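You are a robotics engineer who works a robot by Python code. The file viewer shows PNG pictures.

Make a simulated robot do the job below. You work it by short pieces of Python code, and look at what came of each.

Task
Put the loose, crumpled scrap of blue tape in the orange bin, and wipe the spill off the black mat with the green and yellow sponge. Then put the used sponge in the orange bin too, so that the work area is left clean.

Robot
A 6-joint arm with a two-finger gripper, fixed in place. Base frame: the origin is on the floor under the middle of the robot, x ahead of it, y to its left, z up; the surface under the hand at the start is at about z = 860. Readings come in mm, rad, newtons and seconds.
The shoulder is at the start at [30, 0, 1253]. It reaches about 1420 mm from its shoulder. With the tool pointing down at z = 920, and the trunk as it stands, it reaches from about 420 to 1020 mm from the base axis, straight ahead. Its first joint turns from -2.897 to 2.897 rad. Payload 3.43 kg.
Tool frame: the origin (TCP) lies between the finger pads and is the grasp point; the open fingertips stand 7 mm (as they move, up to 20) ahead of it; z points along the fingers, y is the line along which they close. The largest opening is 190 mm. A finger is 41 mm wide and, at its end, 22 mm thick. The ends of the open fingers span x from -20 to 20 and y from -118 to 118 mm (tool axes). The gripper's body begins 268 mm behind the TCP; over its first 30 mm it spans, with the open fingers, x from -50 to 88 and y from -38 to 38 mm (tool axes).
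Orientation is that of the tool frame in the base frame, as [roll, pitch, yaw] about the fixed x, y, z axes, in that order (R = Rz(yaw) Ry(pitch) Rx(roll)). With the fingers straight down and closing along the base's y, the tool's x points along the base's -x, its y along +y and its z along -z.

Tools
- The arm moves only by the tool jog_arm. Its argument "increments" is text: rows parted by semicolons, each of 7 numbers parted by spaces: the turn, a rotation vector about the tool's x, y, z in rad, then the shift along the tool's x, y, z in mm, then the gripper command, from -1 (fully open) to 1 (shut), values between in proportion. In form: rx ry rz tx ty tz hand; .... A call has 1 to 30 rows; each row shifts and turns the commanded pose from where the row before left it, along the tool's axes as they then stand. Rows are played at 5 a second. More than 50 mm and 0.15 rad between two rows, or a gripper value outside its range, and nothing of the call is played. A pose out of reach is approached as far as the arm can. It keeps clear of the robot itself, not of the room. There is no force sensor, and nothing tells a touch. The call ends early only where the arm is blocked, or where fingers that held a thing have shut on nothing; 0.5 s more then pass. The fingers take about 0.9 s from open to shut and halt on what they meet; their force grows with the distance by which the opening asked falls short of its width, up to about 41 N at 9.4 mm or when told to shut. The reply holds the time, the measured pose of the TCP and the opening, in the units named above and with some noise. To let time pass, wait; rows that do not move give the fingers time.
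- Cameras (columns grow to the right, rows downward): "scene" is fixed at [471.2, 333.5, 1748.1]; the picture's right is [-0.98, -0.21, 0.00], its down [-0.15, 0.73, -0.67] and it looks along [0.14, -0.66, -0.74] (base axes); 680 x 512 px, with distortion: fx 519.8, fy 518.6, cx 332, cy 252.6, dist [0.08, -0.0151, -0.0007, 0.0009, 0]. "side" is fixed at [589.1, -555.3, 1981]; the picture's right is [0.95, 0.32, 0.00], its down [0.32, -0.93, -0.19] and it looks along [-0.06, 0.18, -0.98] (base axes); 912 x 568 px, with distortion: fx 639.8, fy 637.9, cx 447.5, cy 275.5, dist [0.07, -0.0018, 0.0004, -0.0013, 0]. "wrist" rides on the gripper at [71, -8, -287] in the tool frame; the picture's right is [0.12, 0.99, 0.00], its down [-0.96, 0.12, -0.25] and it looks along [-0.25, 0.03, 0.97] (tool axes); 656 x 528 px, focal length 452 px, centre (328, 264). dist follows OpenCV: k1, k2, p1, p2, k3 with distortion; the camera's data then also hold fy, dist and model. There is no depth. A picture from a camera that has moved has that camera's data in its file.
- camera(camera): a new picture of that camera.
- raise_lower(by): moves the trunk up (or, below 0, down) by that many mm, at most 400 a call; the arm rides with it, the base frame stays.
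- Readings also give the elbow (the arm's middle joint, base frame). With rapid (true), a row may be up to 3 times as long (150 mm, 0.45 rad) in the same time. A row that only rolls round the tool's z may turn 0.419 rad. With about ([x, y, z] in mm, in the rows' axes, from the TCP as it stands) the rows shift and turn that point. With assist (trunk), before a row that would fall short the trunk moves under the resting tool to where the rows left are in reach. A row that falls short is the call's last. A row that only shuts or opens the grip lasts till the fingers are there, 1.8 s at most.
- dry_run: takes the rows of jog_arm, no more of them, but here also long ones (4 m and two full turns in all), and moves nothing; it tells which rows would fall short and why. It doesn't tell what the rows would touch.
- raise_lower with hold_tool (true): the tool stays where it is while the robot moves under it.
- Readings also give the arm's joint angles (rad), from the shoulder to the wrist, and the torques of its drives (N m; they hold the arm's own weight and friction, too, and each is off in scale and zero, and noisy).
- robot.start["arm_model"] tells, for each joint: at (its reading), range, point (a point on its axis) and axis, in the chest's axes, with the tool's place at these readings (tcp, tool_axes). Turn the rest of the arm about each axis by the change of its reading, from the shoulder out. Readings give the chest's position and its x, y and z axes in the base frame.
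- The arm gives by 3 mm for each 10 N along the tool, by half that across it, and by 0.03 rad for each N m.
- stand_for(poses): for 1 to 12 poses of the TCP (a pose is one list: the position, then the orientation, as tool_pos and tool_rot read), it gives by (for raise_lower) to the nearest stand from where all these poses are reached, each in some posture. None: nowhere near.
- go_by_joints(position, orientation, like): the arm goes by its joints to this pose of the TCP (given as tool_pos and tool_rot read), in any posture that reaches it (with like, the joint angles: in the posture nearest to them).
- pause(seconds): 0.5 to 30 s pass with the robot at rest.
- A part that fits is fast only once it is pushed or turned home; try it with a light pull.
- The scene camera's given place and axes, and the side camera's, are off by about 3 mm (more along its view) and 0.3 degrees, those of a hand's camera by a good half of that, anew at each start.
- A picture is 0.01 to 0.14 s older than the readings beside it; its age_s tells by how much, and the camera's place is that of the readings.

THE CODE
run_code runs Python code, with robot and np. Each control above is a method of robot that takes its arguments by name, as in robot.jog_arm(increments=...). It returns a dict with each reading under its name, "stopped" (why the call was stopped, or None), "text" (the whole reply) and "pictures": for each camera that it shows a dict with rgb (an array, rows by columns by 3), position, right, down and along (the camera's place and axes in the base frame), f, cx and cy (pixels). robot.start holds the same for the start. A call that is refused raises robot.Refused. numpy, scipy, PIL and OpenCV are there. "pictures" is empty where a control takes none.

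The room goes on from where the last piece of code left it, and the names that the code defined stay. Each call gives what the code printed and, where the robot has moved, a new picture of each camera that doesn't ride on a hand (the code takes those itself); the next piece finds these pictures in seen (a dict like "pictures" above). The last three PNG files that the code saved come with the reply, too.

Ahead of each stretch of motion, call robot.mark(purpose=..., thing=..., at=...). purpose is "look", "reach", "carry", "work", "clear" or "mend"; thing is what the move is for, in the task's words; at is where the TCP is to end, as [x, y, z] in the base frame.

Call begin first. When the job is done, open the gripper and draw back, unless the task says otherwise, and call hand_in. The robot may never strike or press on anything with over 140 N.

Request:
begin()

```text
The code runs in /workdir/runs/start0.
t: 0.0
tool_pos: [692.2, -254.6, 1139.1]
tool_rot: [-3.14, -0.001, 3.141]
opening: 189.9
joint angles: [0.368, 0.501, 0.0, 1.59, 0.0, 1.049, -0.368]
joint torques: [0.35, -42.22, -0.77, -10.74, -0.25, 0.39, 0.0]
elbow: [322.2, -112.7, 1731.6]
trunk travel left (down, up): [-230.0, 210.0]
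chest position: [0.5, -0.3, 1251.7]
chest axes: [[1.0, -0.0002, -0.0008], [0.0002, 1.0, 0.0], [0.0008, 0.0, 1.0]]
at 0 s; pictures: scene, side
```

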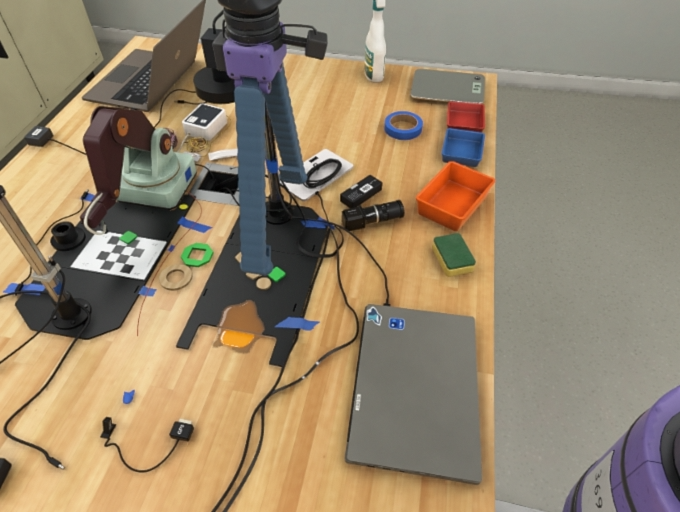

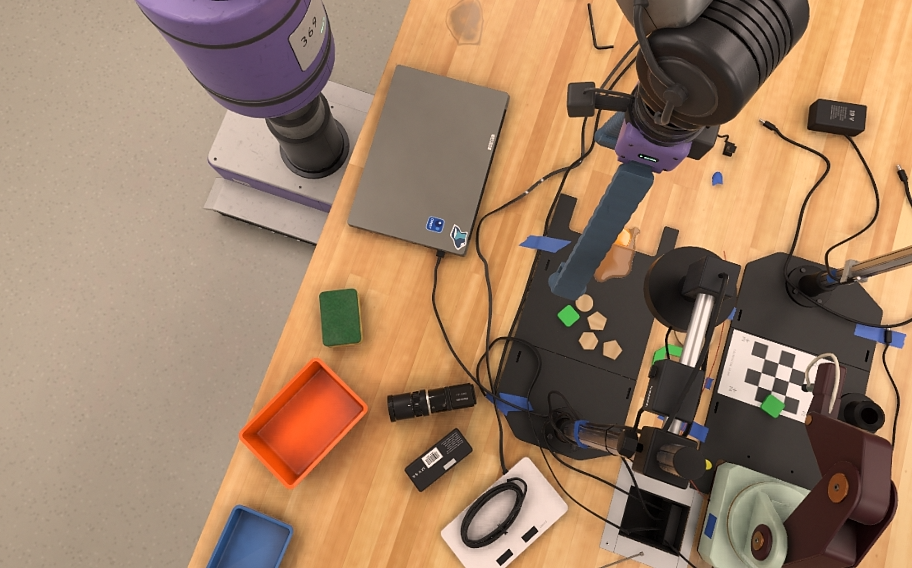

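```python
import cv2, json
from PIL import Image
print({k:(v if k!='pictures' else list(v)) for k,v in robot.start.items()})
w=robot.camera(camera='wrist')
print({k:v for k,v in w.items() if k!='pictures'})
P=dict(robot.start['pictures']); P.update(w['pictures'])
for k,p in P.items(): print(k,{a:b for a,b in p.items() if a!='rgb'})
def crop(p,x0,y0,x1,y1,s,name):
    im=p['rgb'][y0:y1,x0:x1]
    Image.fromarray(cv2.resize(im,None,fx=s,fy=s,interpolation=cv2.INTER_CUBIC)).save(name)
crop(P['wrist'],0,0,656,528,2,'w.png')
crop(P['scene'],90,220,350,450,4,'a.png')
crop(P['side'],500,130,760,400,4,'b.png')
```

```text
{'stopped': None, 'text': 't: 0.0\ntool_pos: [692.2, -254.6, 1139.1]\ntool_rot: [-3.14, -0.001, 3.141]\nopening: 189.9\njoint angles: [0.368, 0.501, 0.0, 1.59, 0.0, 1.049, -0.368]\njoint torques: [0.35, -42.22, -0.77, -10.74, -0.25, 0.39, 0.0]\nelbow: [322.2, -112.7, 1731.6]\ntrunk travel left (down, up): [-230.0, 210.0]\nchest position: [0.5, -0.3, 1251.7]\nchest axes: [[1.0, -0.0002, -0.0008], [0.0002, 1.0, 0.0], [0.0008, 0.0, 1.0]]', 't': 0.0, 'tool_pos': [692.2, -254.6, 1139.1], 'tool_rot': [-3.14, -0.001, 3.141], 'opening': 189.9, 'joint angles': [0.368, 0.501, 0.0, 1.59, 0.0, 1.049, -0.368], 'joint torques': [0.35, -42.22, -0.77, -10.74, -0.25, 0.39, 0.0], 'elbow': [322.2, -112.7, 1731.6], 'trunk travel left (down, up)': [-230.0, 210.0], 'chest position': [0.5, -0.3, 1251.7], 'chest axes': [[1.0, -0.0002, -0.0008], [0.0002, 1.0, 0.0], [0.0008, 0.0, 1.0]], 'pictures': ['scene', 'wrist', 'side'], 'arm_model': {'at': [0.36809, 0.50143, 0.0, 1.59052, 0.0, 1.04964, -0.36792], 'range': [[-2.86234, 2.86234], [-1.46608, 2.05949], [0.0, 0.0], [0.03491, 2.56563], [-2.86234, 2.86234], [-2.00713, 2.00713], [-3.00197, 3.00197]], 'point': [[29.1, 0.0, -176.5], [29.0,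 0.0, 1.5], [105.5, -29.5, 151.5], [321.0, -112.8, 480.0], [453.3, -163.8, 450.6], [690.0, -255.0, 305.2], [690.0, -255.0, 235.2]], 'axis': [[0.0008, 0.0, -1.0], [0.3599, 0.933, 0.0003], [0.0, 0.0, 0.0], [0.3599, 0.933, 0.0003], [0.8095, -0.3121, -0.4972], [0.3599, 0.933, 0.0002], [0.0007, 0.0, -1.0]], 'slides': [False, False, False, False, False, False, False], 'tcp': [690.3, -255.0, -109.8], 'tool_axes': [[-1.0, 0.0001, -0.0007], [0.0001, 1.0, 0.0], [0.0007, 0.0, -1.0]]}}
{'stopped': None, 'text': 'taken', 'taken': ''}
scene {'position': array([ 471.2,  333.5, 1748.1]), 'right': array([-0.9782, -0.2075,  0.    ]), 'down': array([-0.154 ,  0.7258, -0.6704]), 'along': array([ 0.1391, -0.6558, -0.742 ]), 'f': 519.8, 'cx': 332.0, 'cy': 252.6, 'fy': 518.6, 'dist': array([ 0.08  , -0.0151, -0.0007,  0.0009,  0.    ]), 'model': 'radial', 'age_s': 0.085}
wrist {'position': array([ 621.2, -264.9, 1425. ]), 'right': array([-0.1182,  0.993 ,  0.0011]), 'down': array([0.9625, 0.1143, 0.246 ]), 'along': array([ 0.2442,  0.0301, -0.9692]), 'f': 451.7, 'cx': 328.0, 'cy': 264.0, 'age_s': 0.085}
side {'position': array([ 589.1, -555.3, 1981. ]), 'right': array([0.947 , 0.3214, 0.    ]), 'down': array([ 0.3157, -0.9302, -0.1872]), 'along': array([-0.0602,  0.1773, -0.9823]), 'f': 639.8, 'cx': 447.5, 'cy': 275.5, 'fy': 637.9, 'dist': array([ 0.07  , -0.0018,  0.0004, -0.0013,  0.    ]), 'model': 'radial', 'age_s': 0.105}
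at 0 s; pictures: w.png, a.png, b.png
```

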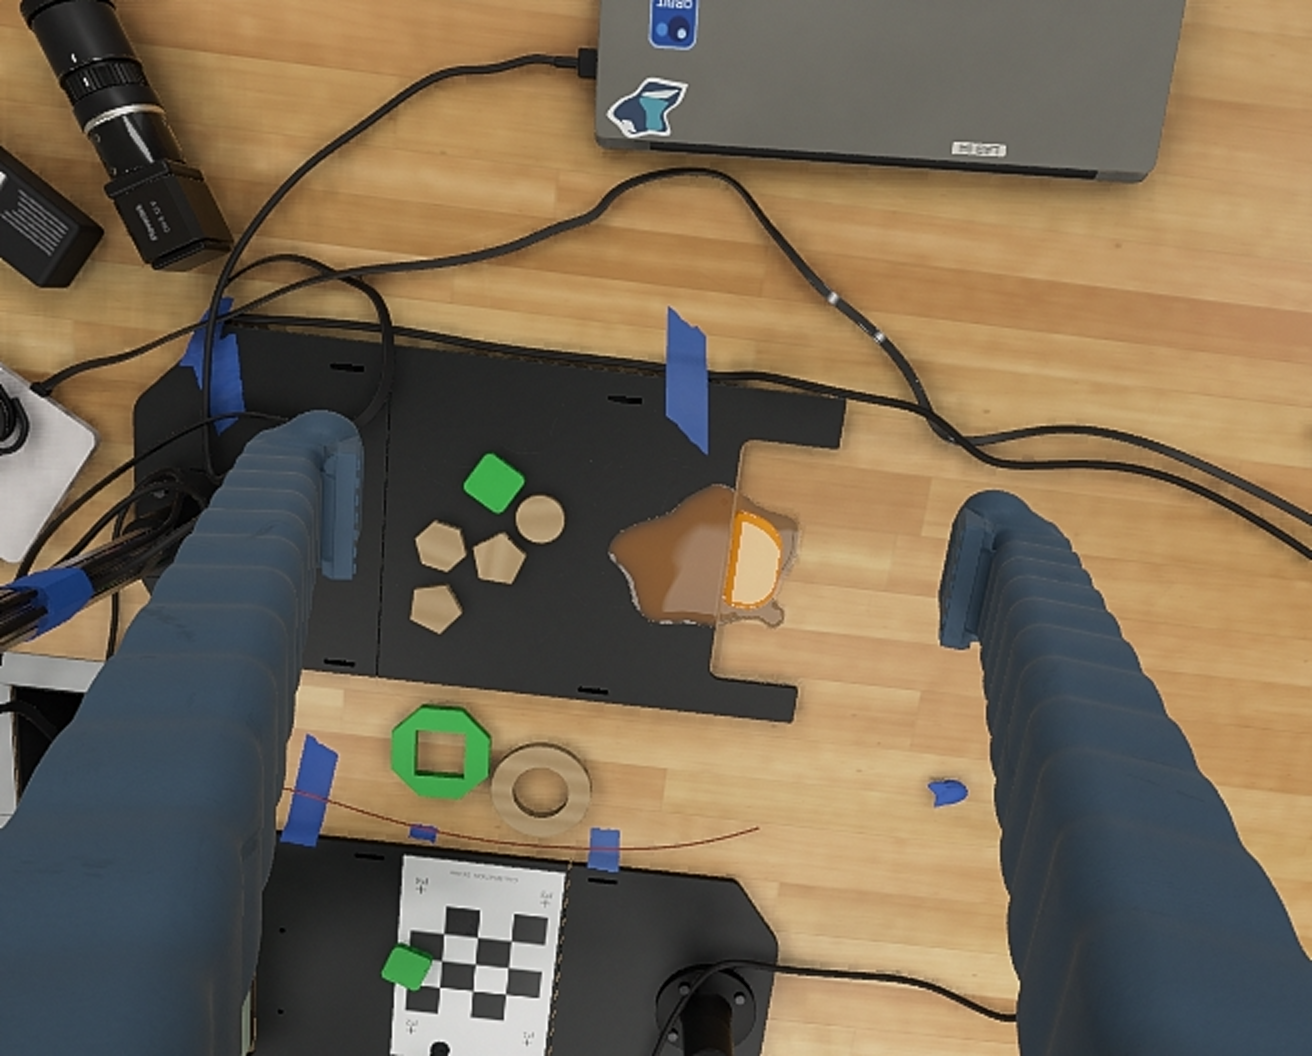

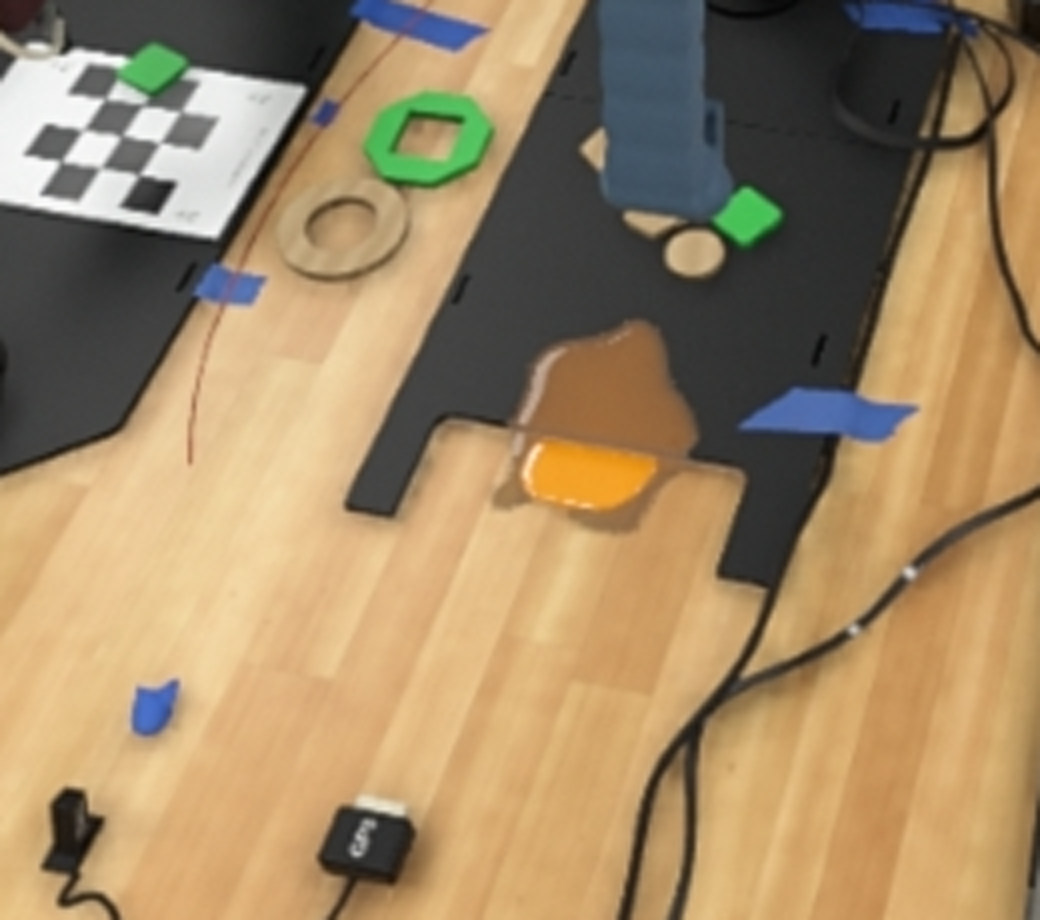

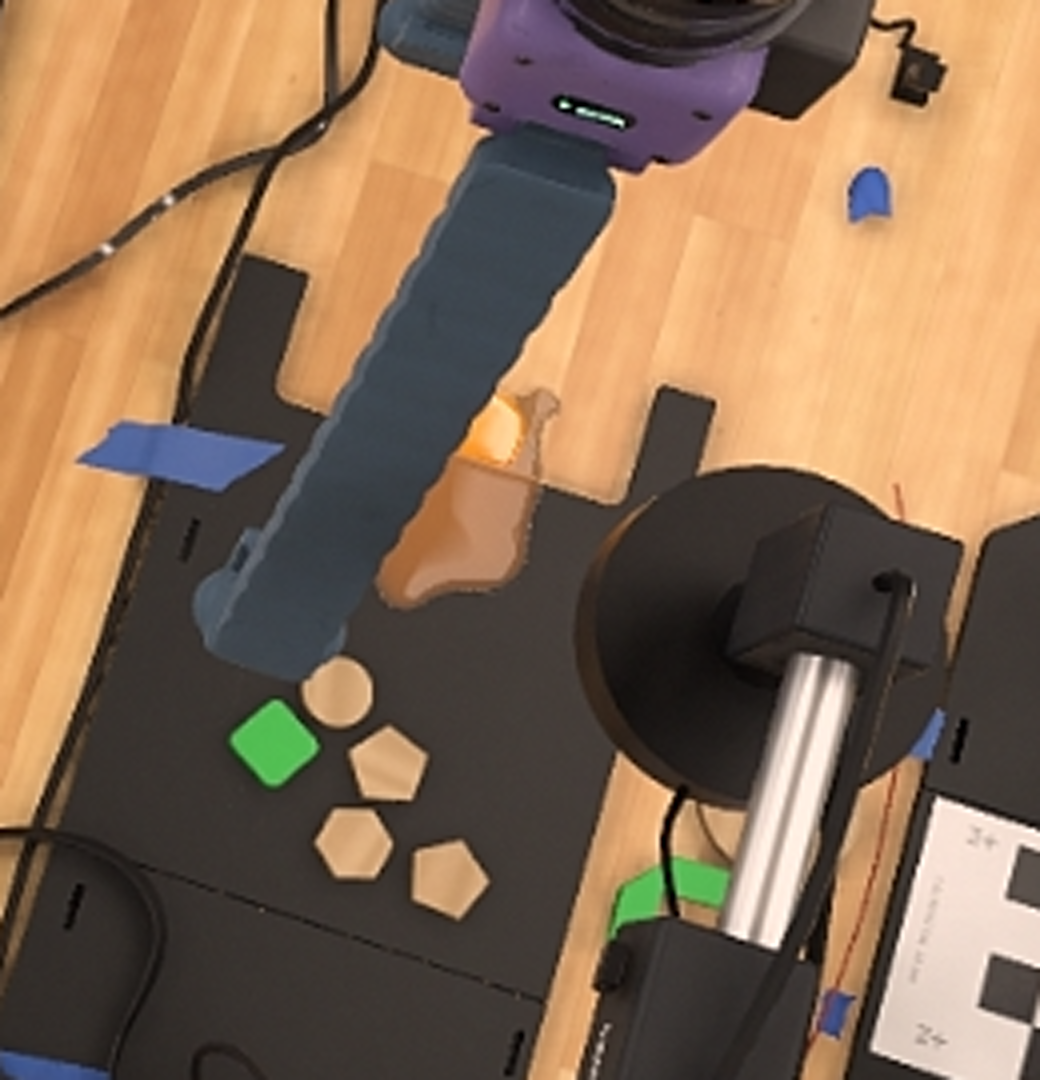

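```python
def K(p): return np.array([[p['f'],0,p['cx']],[0,p.get('fy',p['f']),p['cy']],[0,0,1.]])
def Rc(p): return np.array([p['right'],p['down'],p['along']],float)
def ray(p,uv):
    d=p.get('dist',np.zeros(5))
    n=cv2.undistortPoints(np.array([[uv]],float),K(p),np.array(d,float))[0,0]
    v=Rc(p).T@np.array([n[0],n[1],1]); return np.array(p['position'],float),v/np.linalg.norm(v)
def onz(p,uv,z):
    o,v=ray(p,uv); return o+v*(z-o[2])/v[2]
def proj(p,X):
    X=np.atleast_2d(np.array(X,float)); c=(X-p['position'])@Rc(p).T
    uv,_=cv2.projectPoints(c,np.zeros(3),np.zeros(3),K(p),np.array(p.get('dist',np.zeros(5)),float)); return uv[:,0]
def tri(*obs):
    A=np.zeros((3,3));b=np.zeros(3);rs=[]
    for p,uv in obs:
        o,v=ray(p,uv);M=np.eye(3)-np.outer(v,v);A+=M;b+=M@o;rs.append((o,M))
    X=np.linalg.solve(A,b); return X.round(1),[round(float(np.linalg.norm(M@(X-o))),1) for o,M in rs]
crop(P['scene'],140,0,400,240,4,'a.png')
crop(P['side'],540,230,912,568,3,'b.png')
crop(P['scene'],400,140,510,290,8,'c.png')
```

```text
at 0 s; pictures: a.png, b.png, c.png
```

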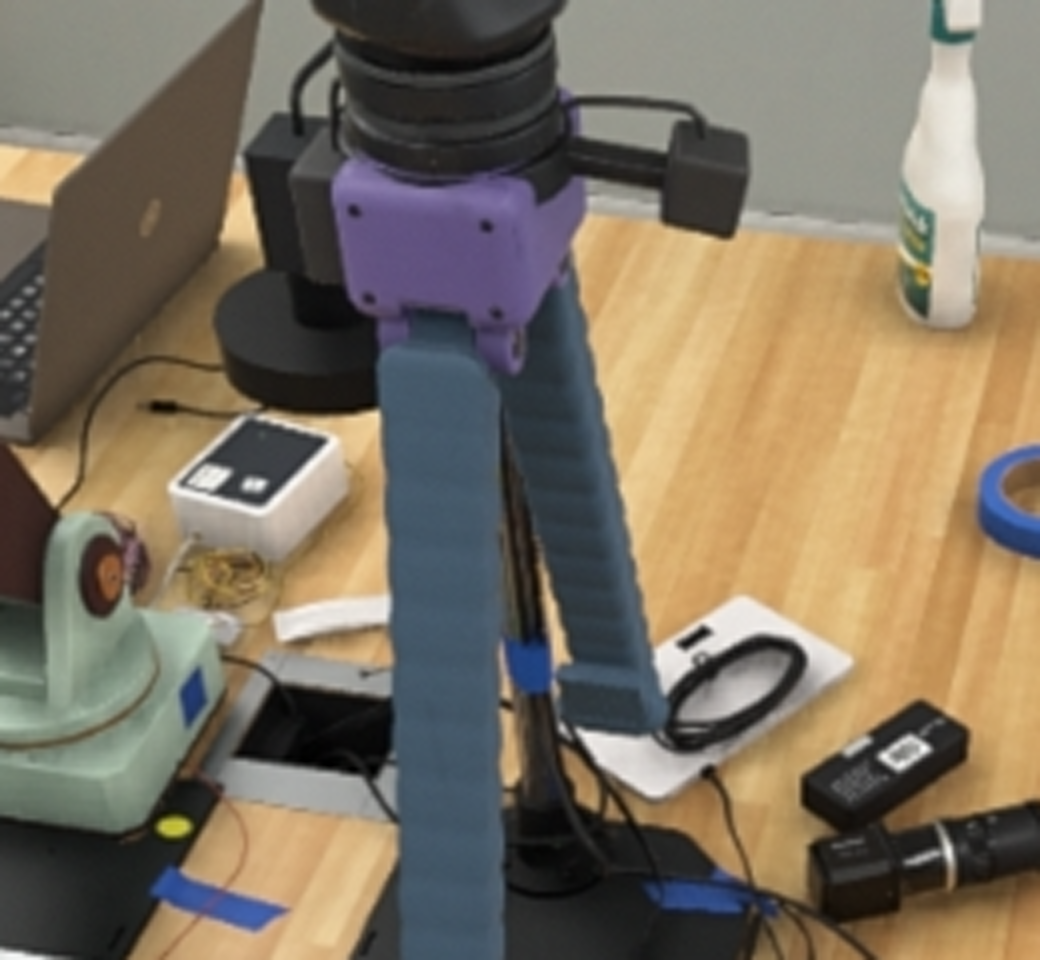

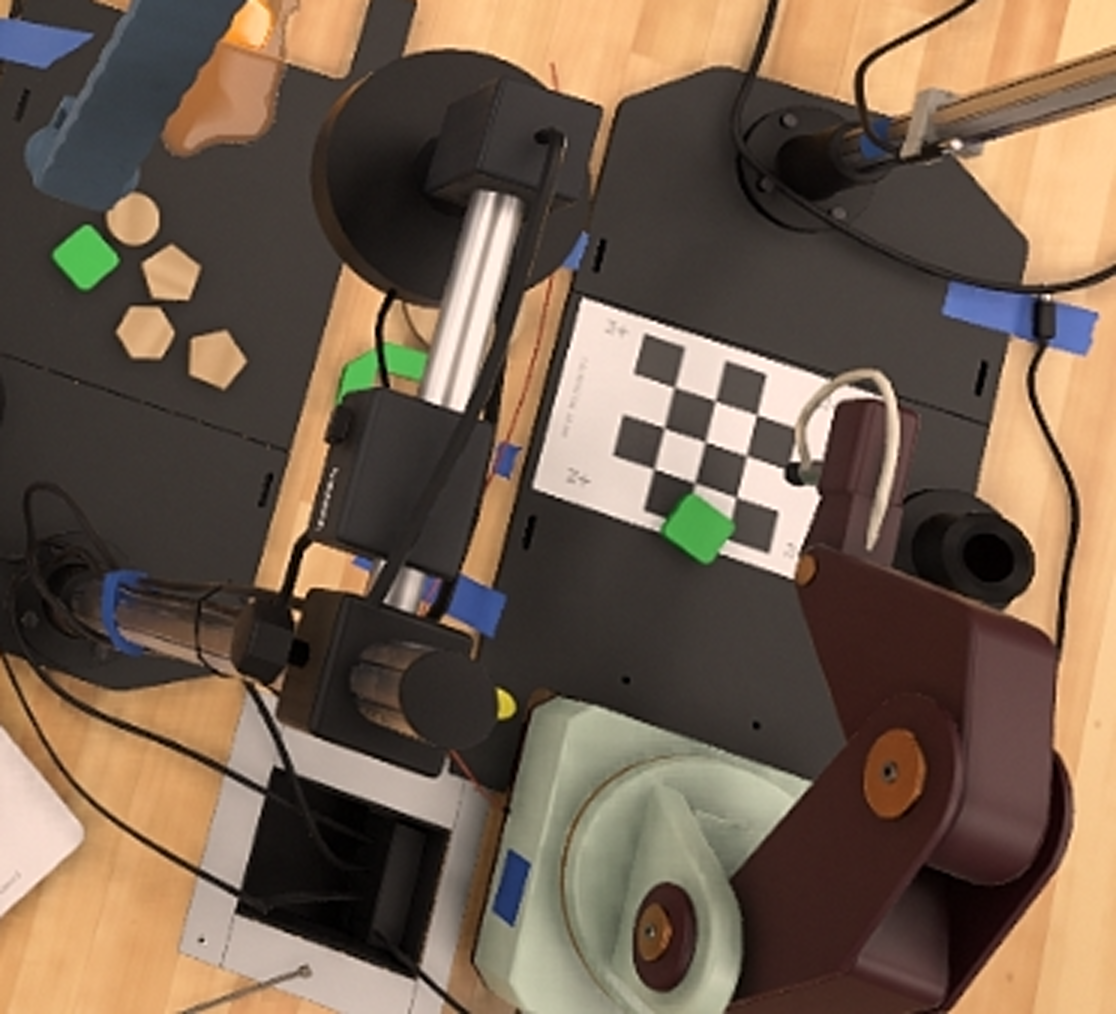

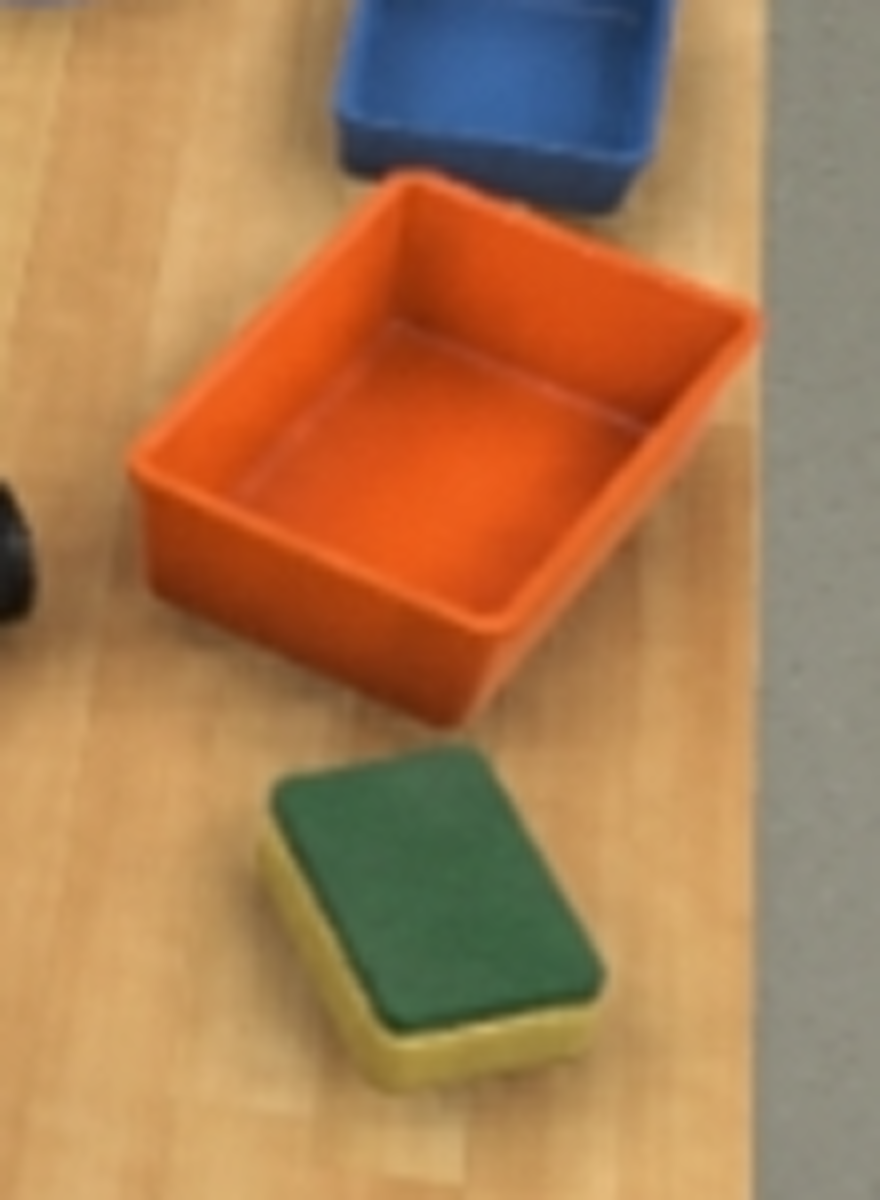

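```python
S,D,W=P['scene'],P['side'],P['wrist']
def c(x0,y0,s,u,v): return (x0+(u+.5)/s-.5,y0+(v+.5)/s-.5)
sa=lambda u,v:(S,c(90,220,4,u,v)); db=lambda u,v:(D,c(500,130,4,u,v)); ww=lambda u,v:(W,c(0,0,2,u,v))
print('scrap',tri(sa(153,708),db(869,195),ww(948,792)))
print('green',tri(sa(747,214),db(274,743),ww(493,483)))
print('disc',tri(sa(694,251),db(337,692),ww(540,518)))
print('mat c1',tri(sa(346,507),db(716,402),ww(794,722)))
print('mat c2',tri(sa(393,515),db(661,384),ww(797,687)))
print('mat c3',tri(sa(719,574),db(308,273),ww(839,448)))
print('tape tip',tri(sa(739,429),db(286,445),ww(707,454)))
print('tape tip2',tri(sa(918,409),db(77,461),ww(668,306)))
print('wire end',tri(sa(190,464),db(896,484),ww(759,828)))
sa2=lambda u,v:(S,c(140,0,4,u,v)); db2=lambda u,v:(D,c(540,230,3,u,v))
print('cam top cable',tri(sa2(298,130),db2(545,135)))
print('cam top corner',tri(sa2(246,153),db2(603,107)))
print('ring top centre',tri(sa2(318,318),db2(458,178)))
print('pole tape',tri(sa2(528,645),db2(140,612)))
crop(D,220,270,390,500,5,'a.png')
crop(D,690,120,750,200,10,'b.png')
crop(W,450,375,500,415,16,'c.png')
```

```text
scrap (array([924.6, -26.4, 864.9]), [0.2, 1.2, 1.1])
green (array([ 742.4, -353.9,  873.6]), [1.2, 1.1, 1.9])
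disc (array([ 762.1, -323.2,  873.2]), [0.8, 1.4, 2.0])
mat c1 (array([ 884.5, -141.3,  865.2]), [1.2, 1.6, 2.1])
mat c2 (array([ 859.7, -141.9,  864.9]), [0.4, 0.6, 0.7])
mat c3 (array([ 695.9, -141.9,  865.8]), [1.4, 1.0, 1.8])
tape tip (array([ 709.5, -222.8,  866.8]), [1.3, 0.6, 1.3])
tape tip2 (array([ 624. , -257.8,  859.9]), [0.4, 0.6, 0.9])
wire end (array([ 970.4, -151.5,  860.9]), [0.3, 1.2, 1.4])
cam top cable (array([ 793.7, -366.7, 1393.4]), [1.0, 1.0])
cam top corner (array([ 808.8, -351.6, 1390.5]), [0.6, 0.6])
ring top centre (array([ 797.2, -366.6, 1319.3]), [3.0, 3.0])
pole tape (array([ 793. , -539.2, 1031.5]), [0.7, 0.7])
at 0 s; pictures: a.png, b.png, c.png
```

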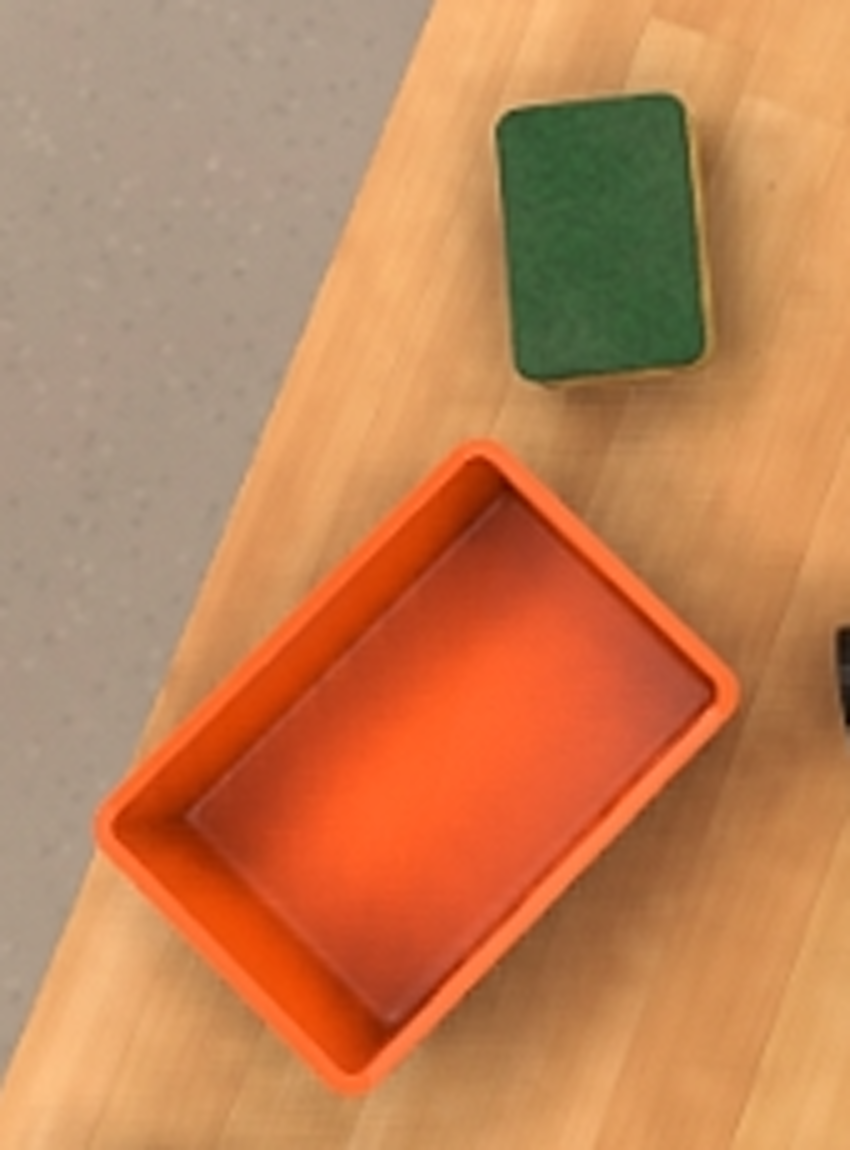

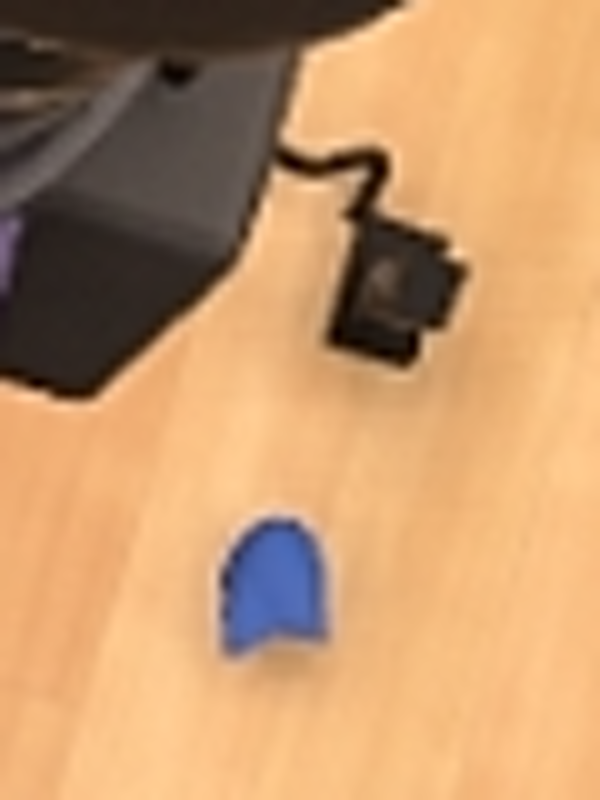

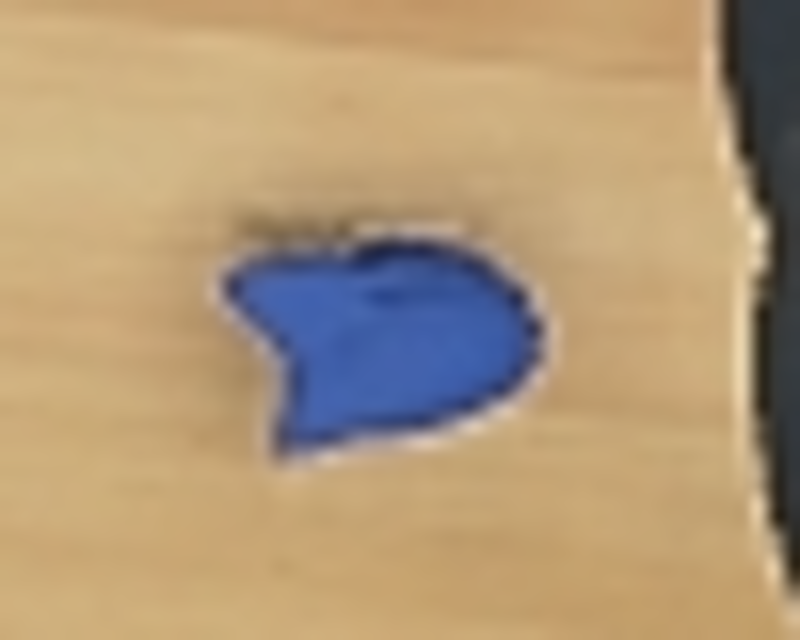

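```python
sc=lambda u,v:(S,c(400,140,8,u,v)); da=lambda u,v:(D,c(220,270,5,u,v))
for n,a,b in [('sp1',(265,782),(710,365)),('sp2',(478,738),(518,386)),('sp3',(615,992),(494,107)),('sp4',(388,1042),(685,88)),
 ('b1',(490,625),(480,447)),('b2',(138,468),(728,695)),('b3',(410,178),(353,1085)),('b4',(755,320),(105,828)),('floor',(395,322),(390,1022))]:
    print(n,tri(sc(*a),da(*b)))
def ortho(p,x0,x1,y0,y1,z,s,name,grid=50,polys=()):
    # columns: +y to the right, rows: +x downward
    ys=y0+(np.arange(int((y1-y0)*s))+.5)/s; xs=x0+(np.arange(int((x1-x0)*s))+.5)/s
    Y,X=np.meshgrid(ys,xs); pts=np.stack([X.ravel(),Y.ravel(),np.full(X.size,z)],1)
    cc=(pts-p['position'])@Rc(p).T; a=cc[:,0]/cc[:,2]; b=cc[:,1]/cc[:,2]; r=a*a+b*b
    k1,k2,p1,p2,k3=p.get('dist',np.zeros(5)); f=1+k1*r+k2*r*r+k3*r**3
    u=p['f']*(a*f+2*p1*a*b+p2*(r+2*a*a))+p['cx']; v=p.get('fy',p['f'])*(b*f+p1*(r+2*b*b)+2*p2*a*b)+p['cy']
    im=cv2.remap(p['rgb'],u.reshape(X.shape).astype('f4'),v.reshape(X.shape).astype('f4'),cv2.INTER_CUBIC)
    if grid:
        o=im.copy()
        for x in range(int(np.ceil(x0/grid))*grid,x1,grid):
            cv2.line(o,(0,int((x-x0)*s)),(im.shape[1],int((x-x0)*s)),(0,255,255),1)
        for y in range(int(np.ceil(y0/grid))*grid,y1,grid):
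            cv2.line(o,(int((y-y0)*s),0),(int((y-y0)*s),im.shape[0]),(0,255,255),1)
        im=cv2.addWeighted(o,.35,im,.65,0)
        for x in range(int(np.ceil(x0/grid))*grid,x1,grid): cv2.putText(im,str(x),(2,int((x-x0)*s)-2),0,.45,(255,255,255),1)
        for y in range(int(np.ceil(y0/grid))*grid,y1,grid): cv2.putText(im,str(y),(int((y-y0)*s)+2,12),0,.45,(255,255,255),1)
    for q in polys:
        q=np.array(q,float); cv2.polylines(im,[np.stack([(q[:,1]-y0)*s,(q[:,0]-x0)*s],1).astype('i4')],True,(255,0,255),1)
    if name: Image.fromarray(im).save(name)
    return im
ortho(W,660,960,-400,-100,866,3.5,'a.png',20)
ortho(S,660,960,-400,-100,866,3.5,'b.png',20)
crop(D,420,0,830,300,3,'c.png')
```

```text
sp1 (array([ 419.8, -515.6,  892.4]), [2.1, 2.1])
sp2 (array([ 361.9, -542.9,  895.1]), [1.7, 1.7])
sp3 (array([ 320.3, -455.9,  892.5]), [0.8, 0.8])
sp4 (array([ 378.7, -428.3,  889. ]), [1.3, 1.3])
b1 (array([ 363. , -565.7,  918.1]), [0.8, 0.8])
b2 (array([ 467.4, -614.8,  915.8]), [0.9, 0.9])
b3 (array([ 398.1, -763.5,  920.1]), [1.1, 1.1])
b4 (array([ 292.9, -715.9,  918.4]), [2.2, 2.2])
floor (array([ 393.8, -750.8,  872.6]), [1.0, 1.0])
at 0 s; pictures: a.png, b.png, c.png
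```

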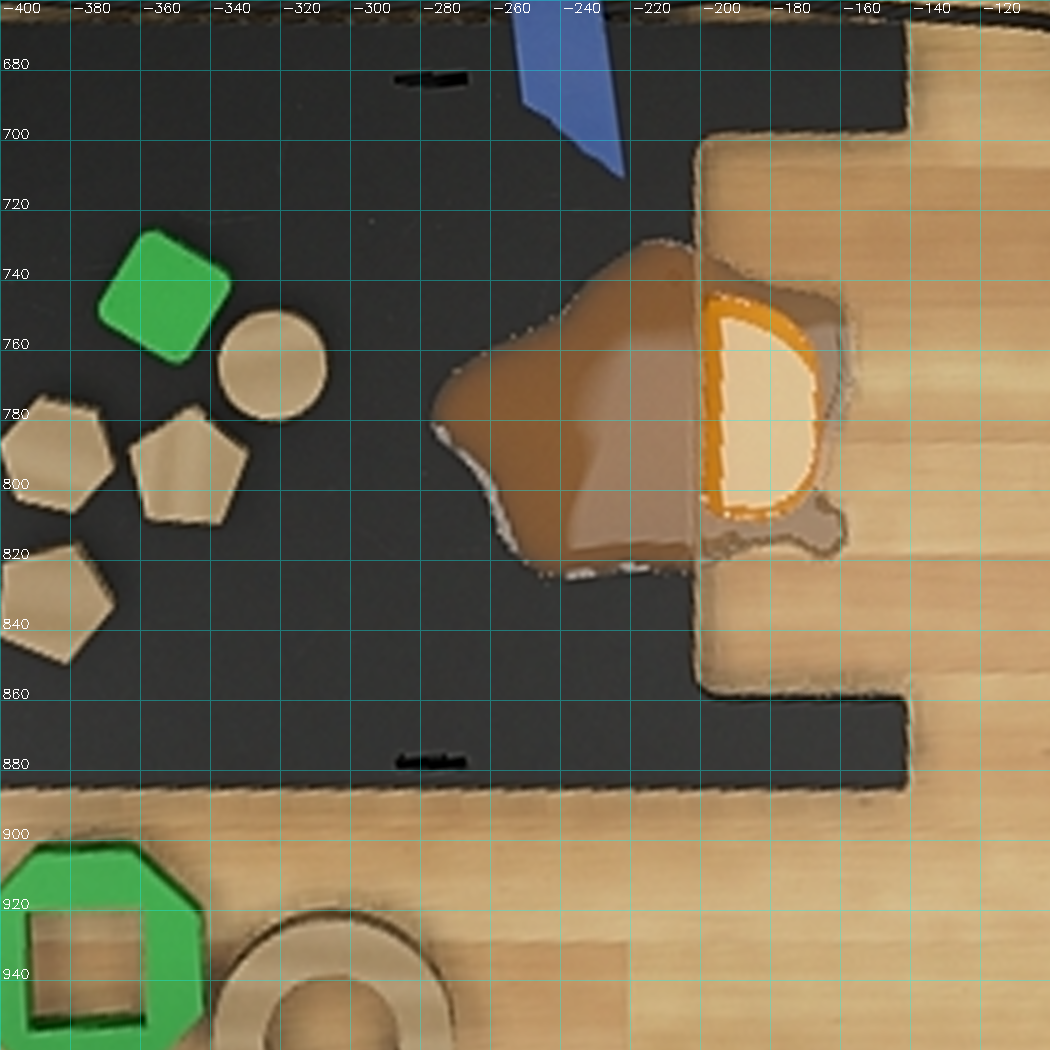

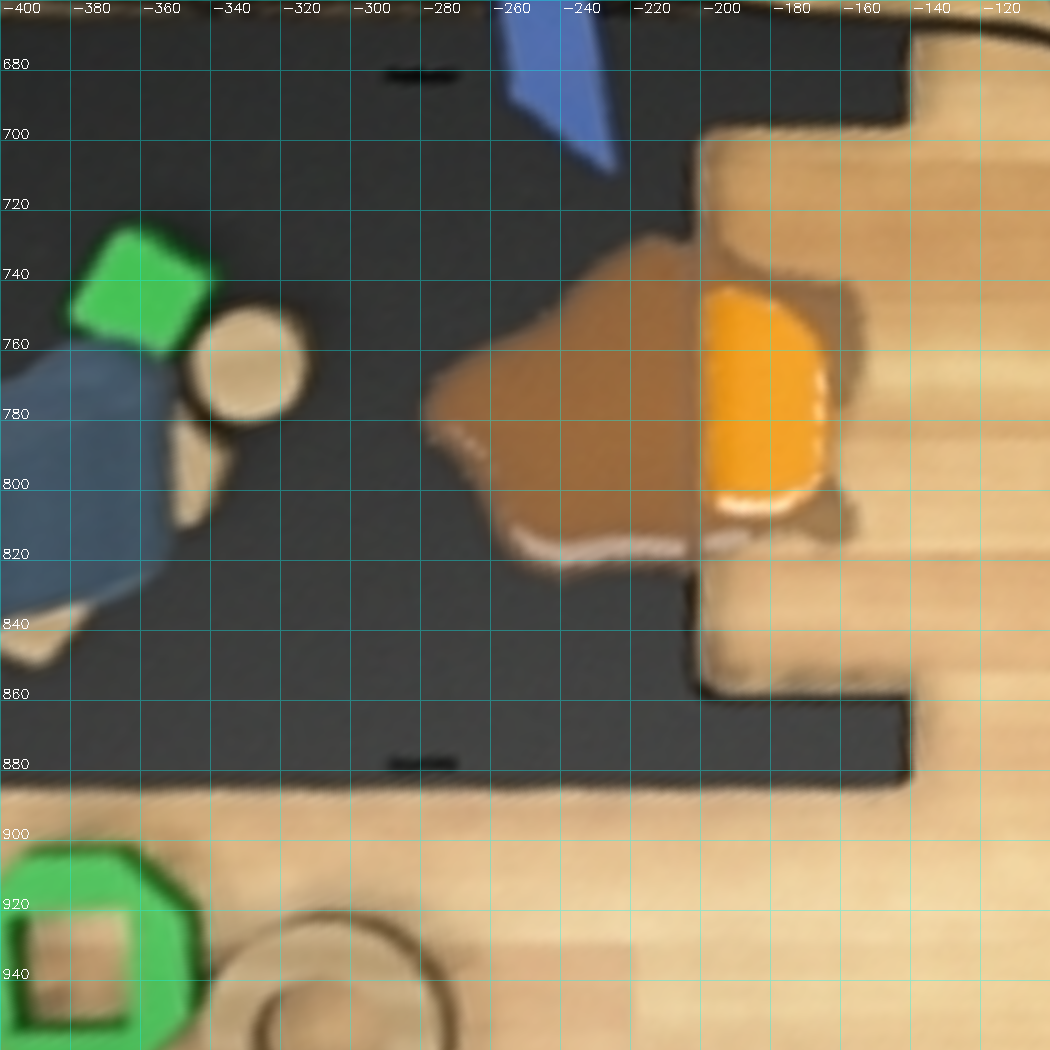

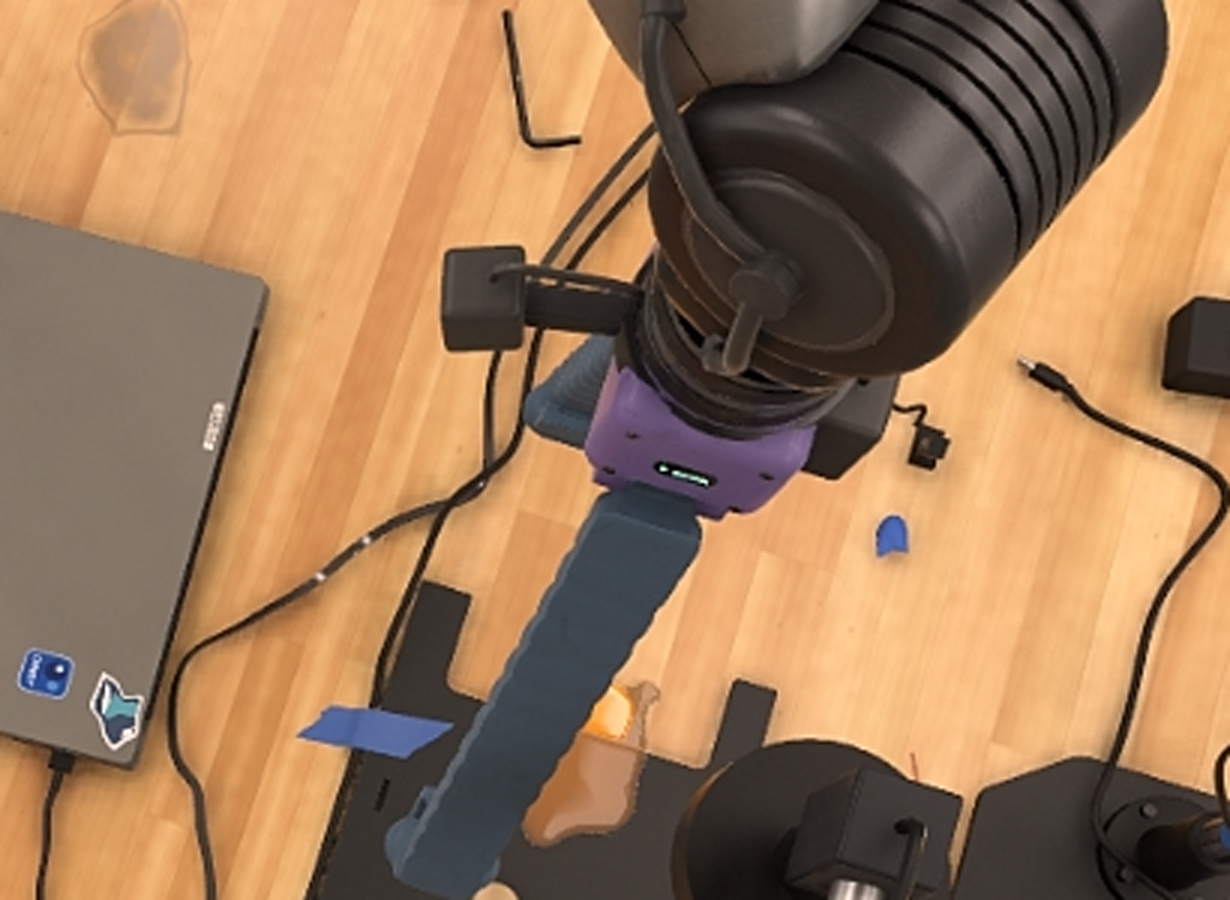

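```python
from scipy.spatial.transform import Rotation as Rot, Slerp
from scipy.interpolate import PchipInterpolator, CubicSpline
dc=lambda u,v:c(420,0,3,u,v)
for n,uv in [('near face centre',(790,270)),('cable boss',(762,290)),('near right',(985,300)),('far right',(1165,60)),('near left',(650,190))]:
    print(n,(onz(D,dc(*uv),1555)-[692,-254.6,1555]).round())
for uv in [(330,178),(458,50),(586,178),(458,305)]: print('ring',onz(D,c(540,230,3,*uv),1319).round())
print('pole2',tri((S,(70,313)),(D,(808,285))))
print('pole1 top',[onz(D,c(540,230,3,448,700),z).round() for z in (1400,1430,1460)])
print('gadget',tri(sa(70,800),db(930,75)),'gps',onz(S,c(90,220,4,366,838),872))
ims=[ortho(p,885,965,-66,14,865,6,None,20) for p in (S,D,W)]
Image.fromarray(np.hstack(ims)).save('a.png')
crop(S,0,0,140,340,3,'b.png')
crop(W,295,230,415,330,9,'c.png')
```

```text
near face centre [-14. -43.   0.]
cable boss [-19. -50.   0.]
near right [ 30. -37.   0.]
far right [54. 35.  0.]
near left [-51. -34.   0.]
ring [ 753. -382. 1319.]
ring [ 783. -323. 1319.]
ring [ 835. -353. 1319.]
ring [ 805. -410. 1319.]
pole2 (array([1118.1, -169.8,  871.1]), [1.6, 1.6])
pole1 top [array([ 804., -540., 1400.]), array([ 793., -541., 1430.]), array([ 782., -541., 1460.])]
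gadget (array([929.6,  26.6, 883.1]), [0.1, 0.1]) gps [804.15931616  14.05596634 872.        ]
at 0 s; pictures: a.png, b.png, c.png
```

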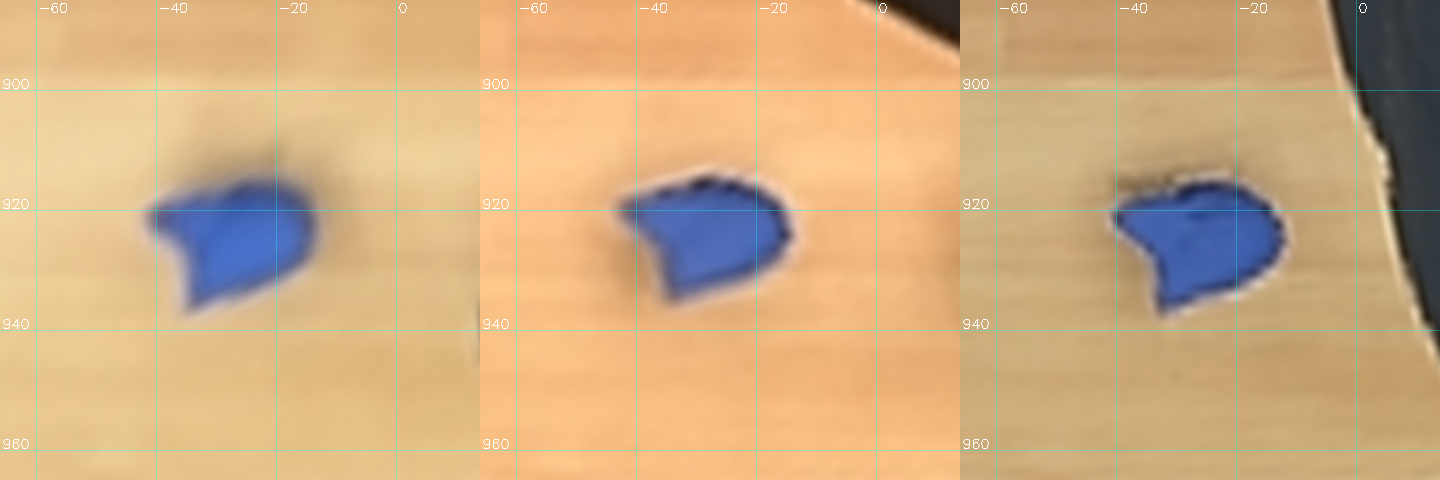

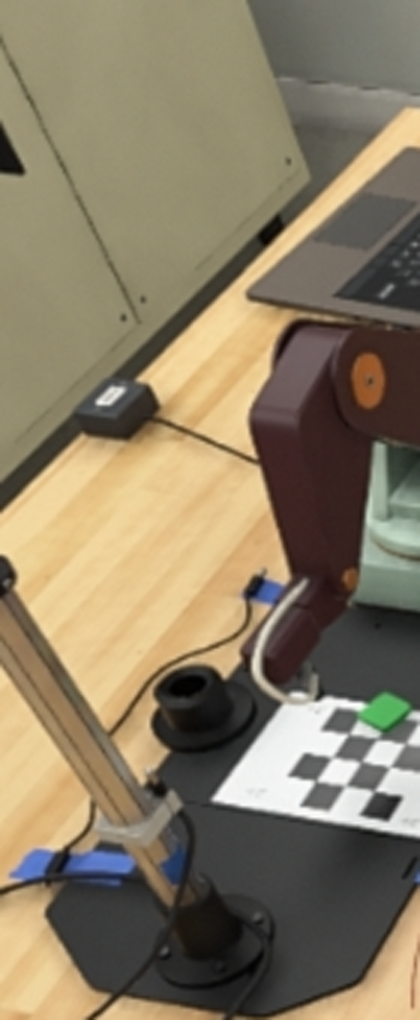

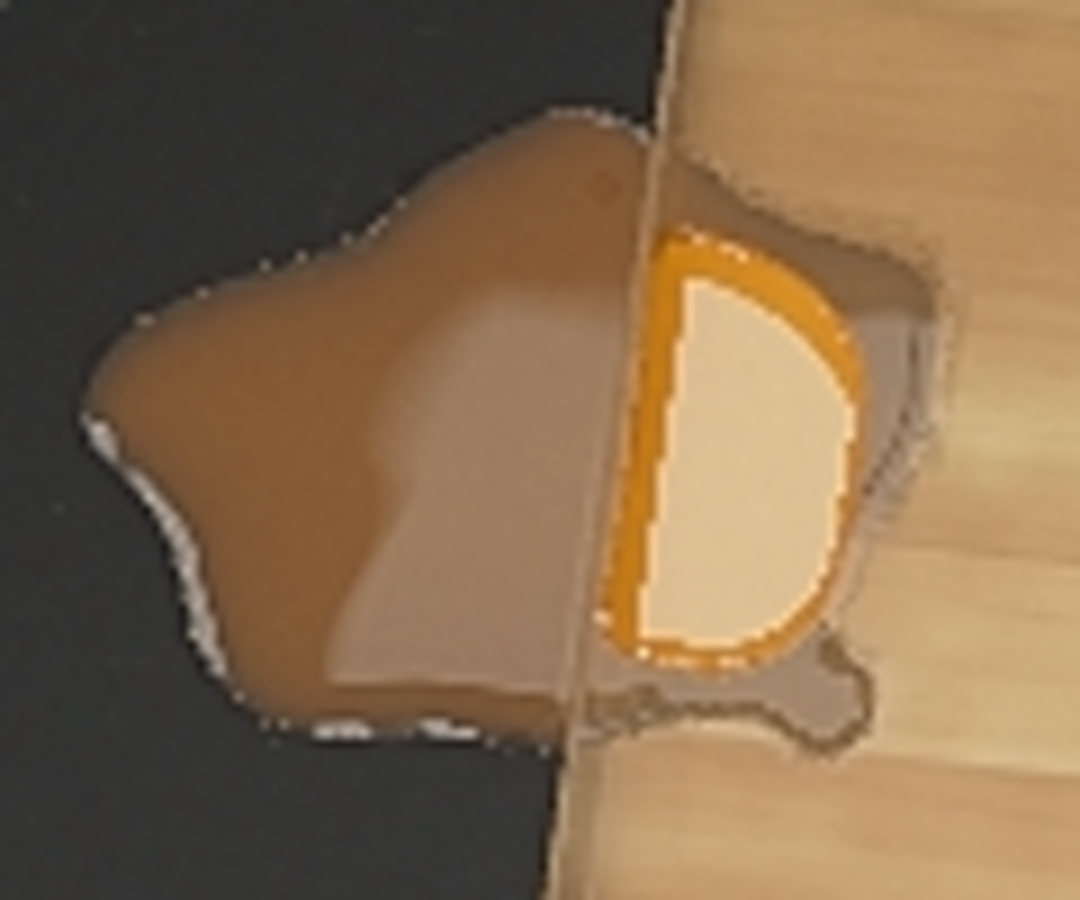

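```python
def ori(az,tilt=0):
    # tool x toward azimuth az (deg); the wrist leans toward that azimuth by tilt (deg)
    a=np.radians(az);t=np.radians(tilt);h=np.array([np.cos(a),np.sin(a),0]);up=np.array([0,0,1.])
    z=-(np.cos(t)*up+np.sin(t)*h); x=np.cos(t)*h-np.sin(t)*up
    return Rot.from_matrix(np.stack([x,np.cross(z,x),z],1))
G=lambda o: float(np.clip(1-o/95,-1,1))
st=dict(p=np.array(robot.start['tool_pos']),R=Rot.from_euler('xyz',robot.start['tool_rot']),az=180.,tilt=0.,o=190.)
def plan(wps,step=42,rstep=.12,ease=True,linear=False):
    # wps: (x,y,z,az,tilt,opening); smooth path through them
    A=np.array([[*st['p'],st['az'],st['tilt'],st['o']]]+[list(w) for w in wps],float)
    cost=lambda B: np.maximum(np.maximum(np.linalg.norm(np.diff(B[:,:3],axis=0),axis=1)/step,np.radians(np.linalg.norm(np.diff(B[:,3:5],axis=0),axis=1))/rstep),1e-6)
    s=np.r_[0,np.cumsum(cost(A))]; u=np.linspace(0,s[-1],2000)
    B=np.stack([np.interp(u,s,A[:,i]) for i in range(6)],1) if linear else PchipInterpolator(s,A)(u)
    L=np.r_[0,np.cumsum(cost(B))]
    n=max(1,int(np.ceil(L[-1]+(1.7 if ease else 0)))); wt=np.ones(n)
    if ease and n>=3:
        wt[0]=.45;wt[-1]=.35
        if n>=5: wt[1]=.85;wt[-2]=.7
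    q=np.cumsum(wt)/wt.sum()*L[-1]
    return np.stack([np.interp(q,L,B[:,i]) for i in range(6)],1)
def rows(T):
    p,R=st['p'],st['R'];out=[]
    for t in T:
        R2=ori(t[3],t[4]); rv=(R.inv()*R2).as_rotvec(); d=R.inv().apply(t[:3]-p)
        out.append(' '.join('%.5f'%v for v in rv)+' '+' '.join('%.3f'%v for v in d)+' %.4f'%G(t[5])); p,R=t[:3],R2
    return '; '.join(out)
def go(T):
    global last
    T=np.array(T,float); r=robot.jog_arm(increments=rows(T)); t=T[-1]; last=r
    st.update(p=t[:3].copy(),R=ori(t[3],t[4]),az=t[3],tilt=t[4],o=t[5])
    e=(Rot.from_euler('xyz',r['tool_rot'])*st['R'].inv()).as_rotvec()
    print(len(T),'rows; t',r['t'],'stopped',r['stopped'],'pos',r['tool_pos'],'err',(r['tool_pos']-st['p']).round(1),e.round(3),'open',r['opening'],'\n q',r['joint angles'],'\n tau',r['joint torques'],'chest',r['chest position'],list(r['pictures']))
    return r
T=plan([(790,-120,1085,145,0,120),(925,-26,945,105,0,55)])
print(T.round(0)); d=robot.dry_run(increments=rows(np.vstack([T,[[925,-26,881,105,0,55]]]))); print(d['text'])
```

```text
[[ 700. -241. 1137.  177.    0.  184.]
 [ 714. -217. 1131.  171.    0.  172.]
 [ 732. -189. 1122.  165.    0.  158.]
 [ 751. -164. 1111.  158.    0.  145.]
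 [ 770. -141. 1099.  152.    0.  132.]
 [ 790. -120. 1085.  145.    0.  120.]
 [ 811. -101. 1069.  138.    0.  108.]
 [ 832.  -83. 1050.  132.    0.   97.]
 [ 854.  -66. 1028.  125.    0.   86.]
 [ 876.  -51. 1003.  119.    0.   75.]
 [ 900.  -38.  976.  112.    0.   65.]
 [ 917.  -30.  955.  107.    0.   58.]
 [ 925.  -26.  945.  105.    0.   55.]]
every row is in reach
at 0 s; pictures: scene, side
```

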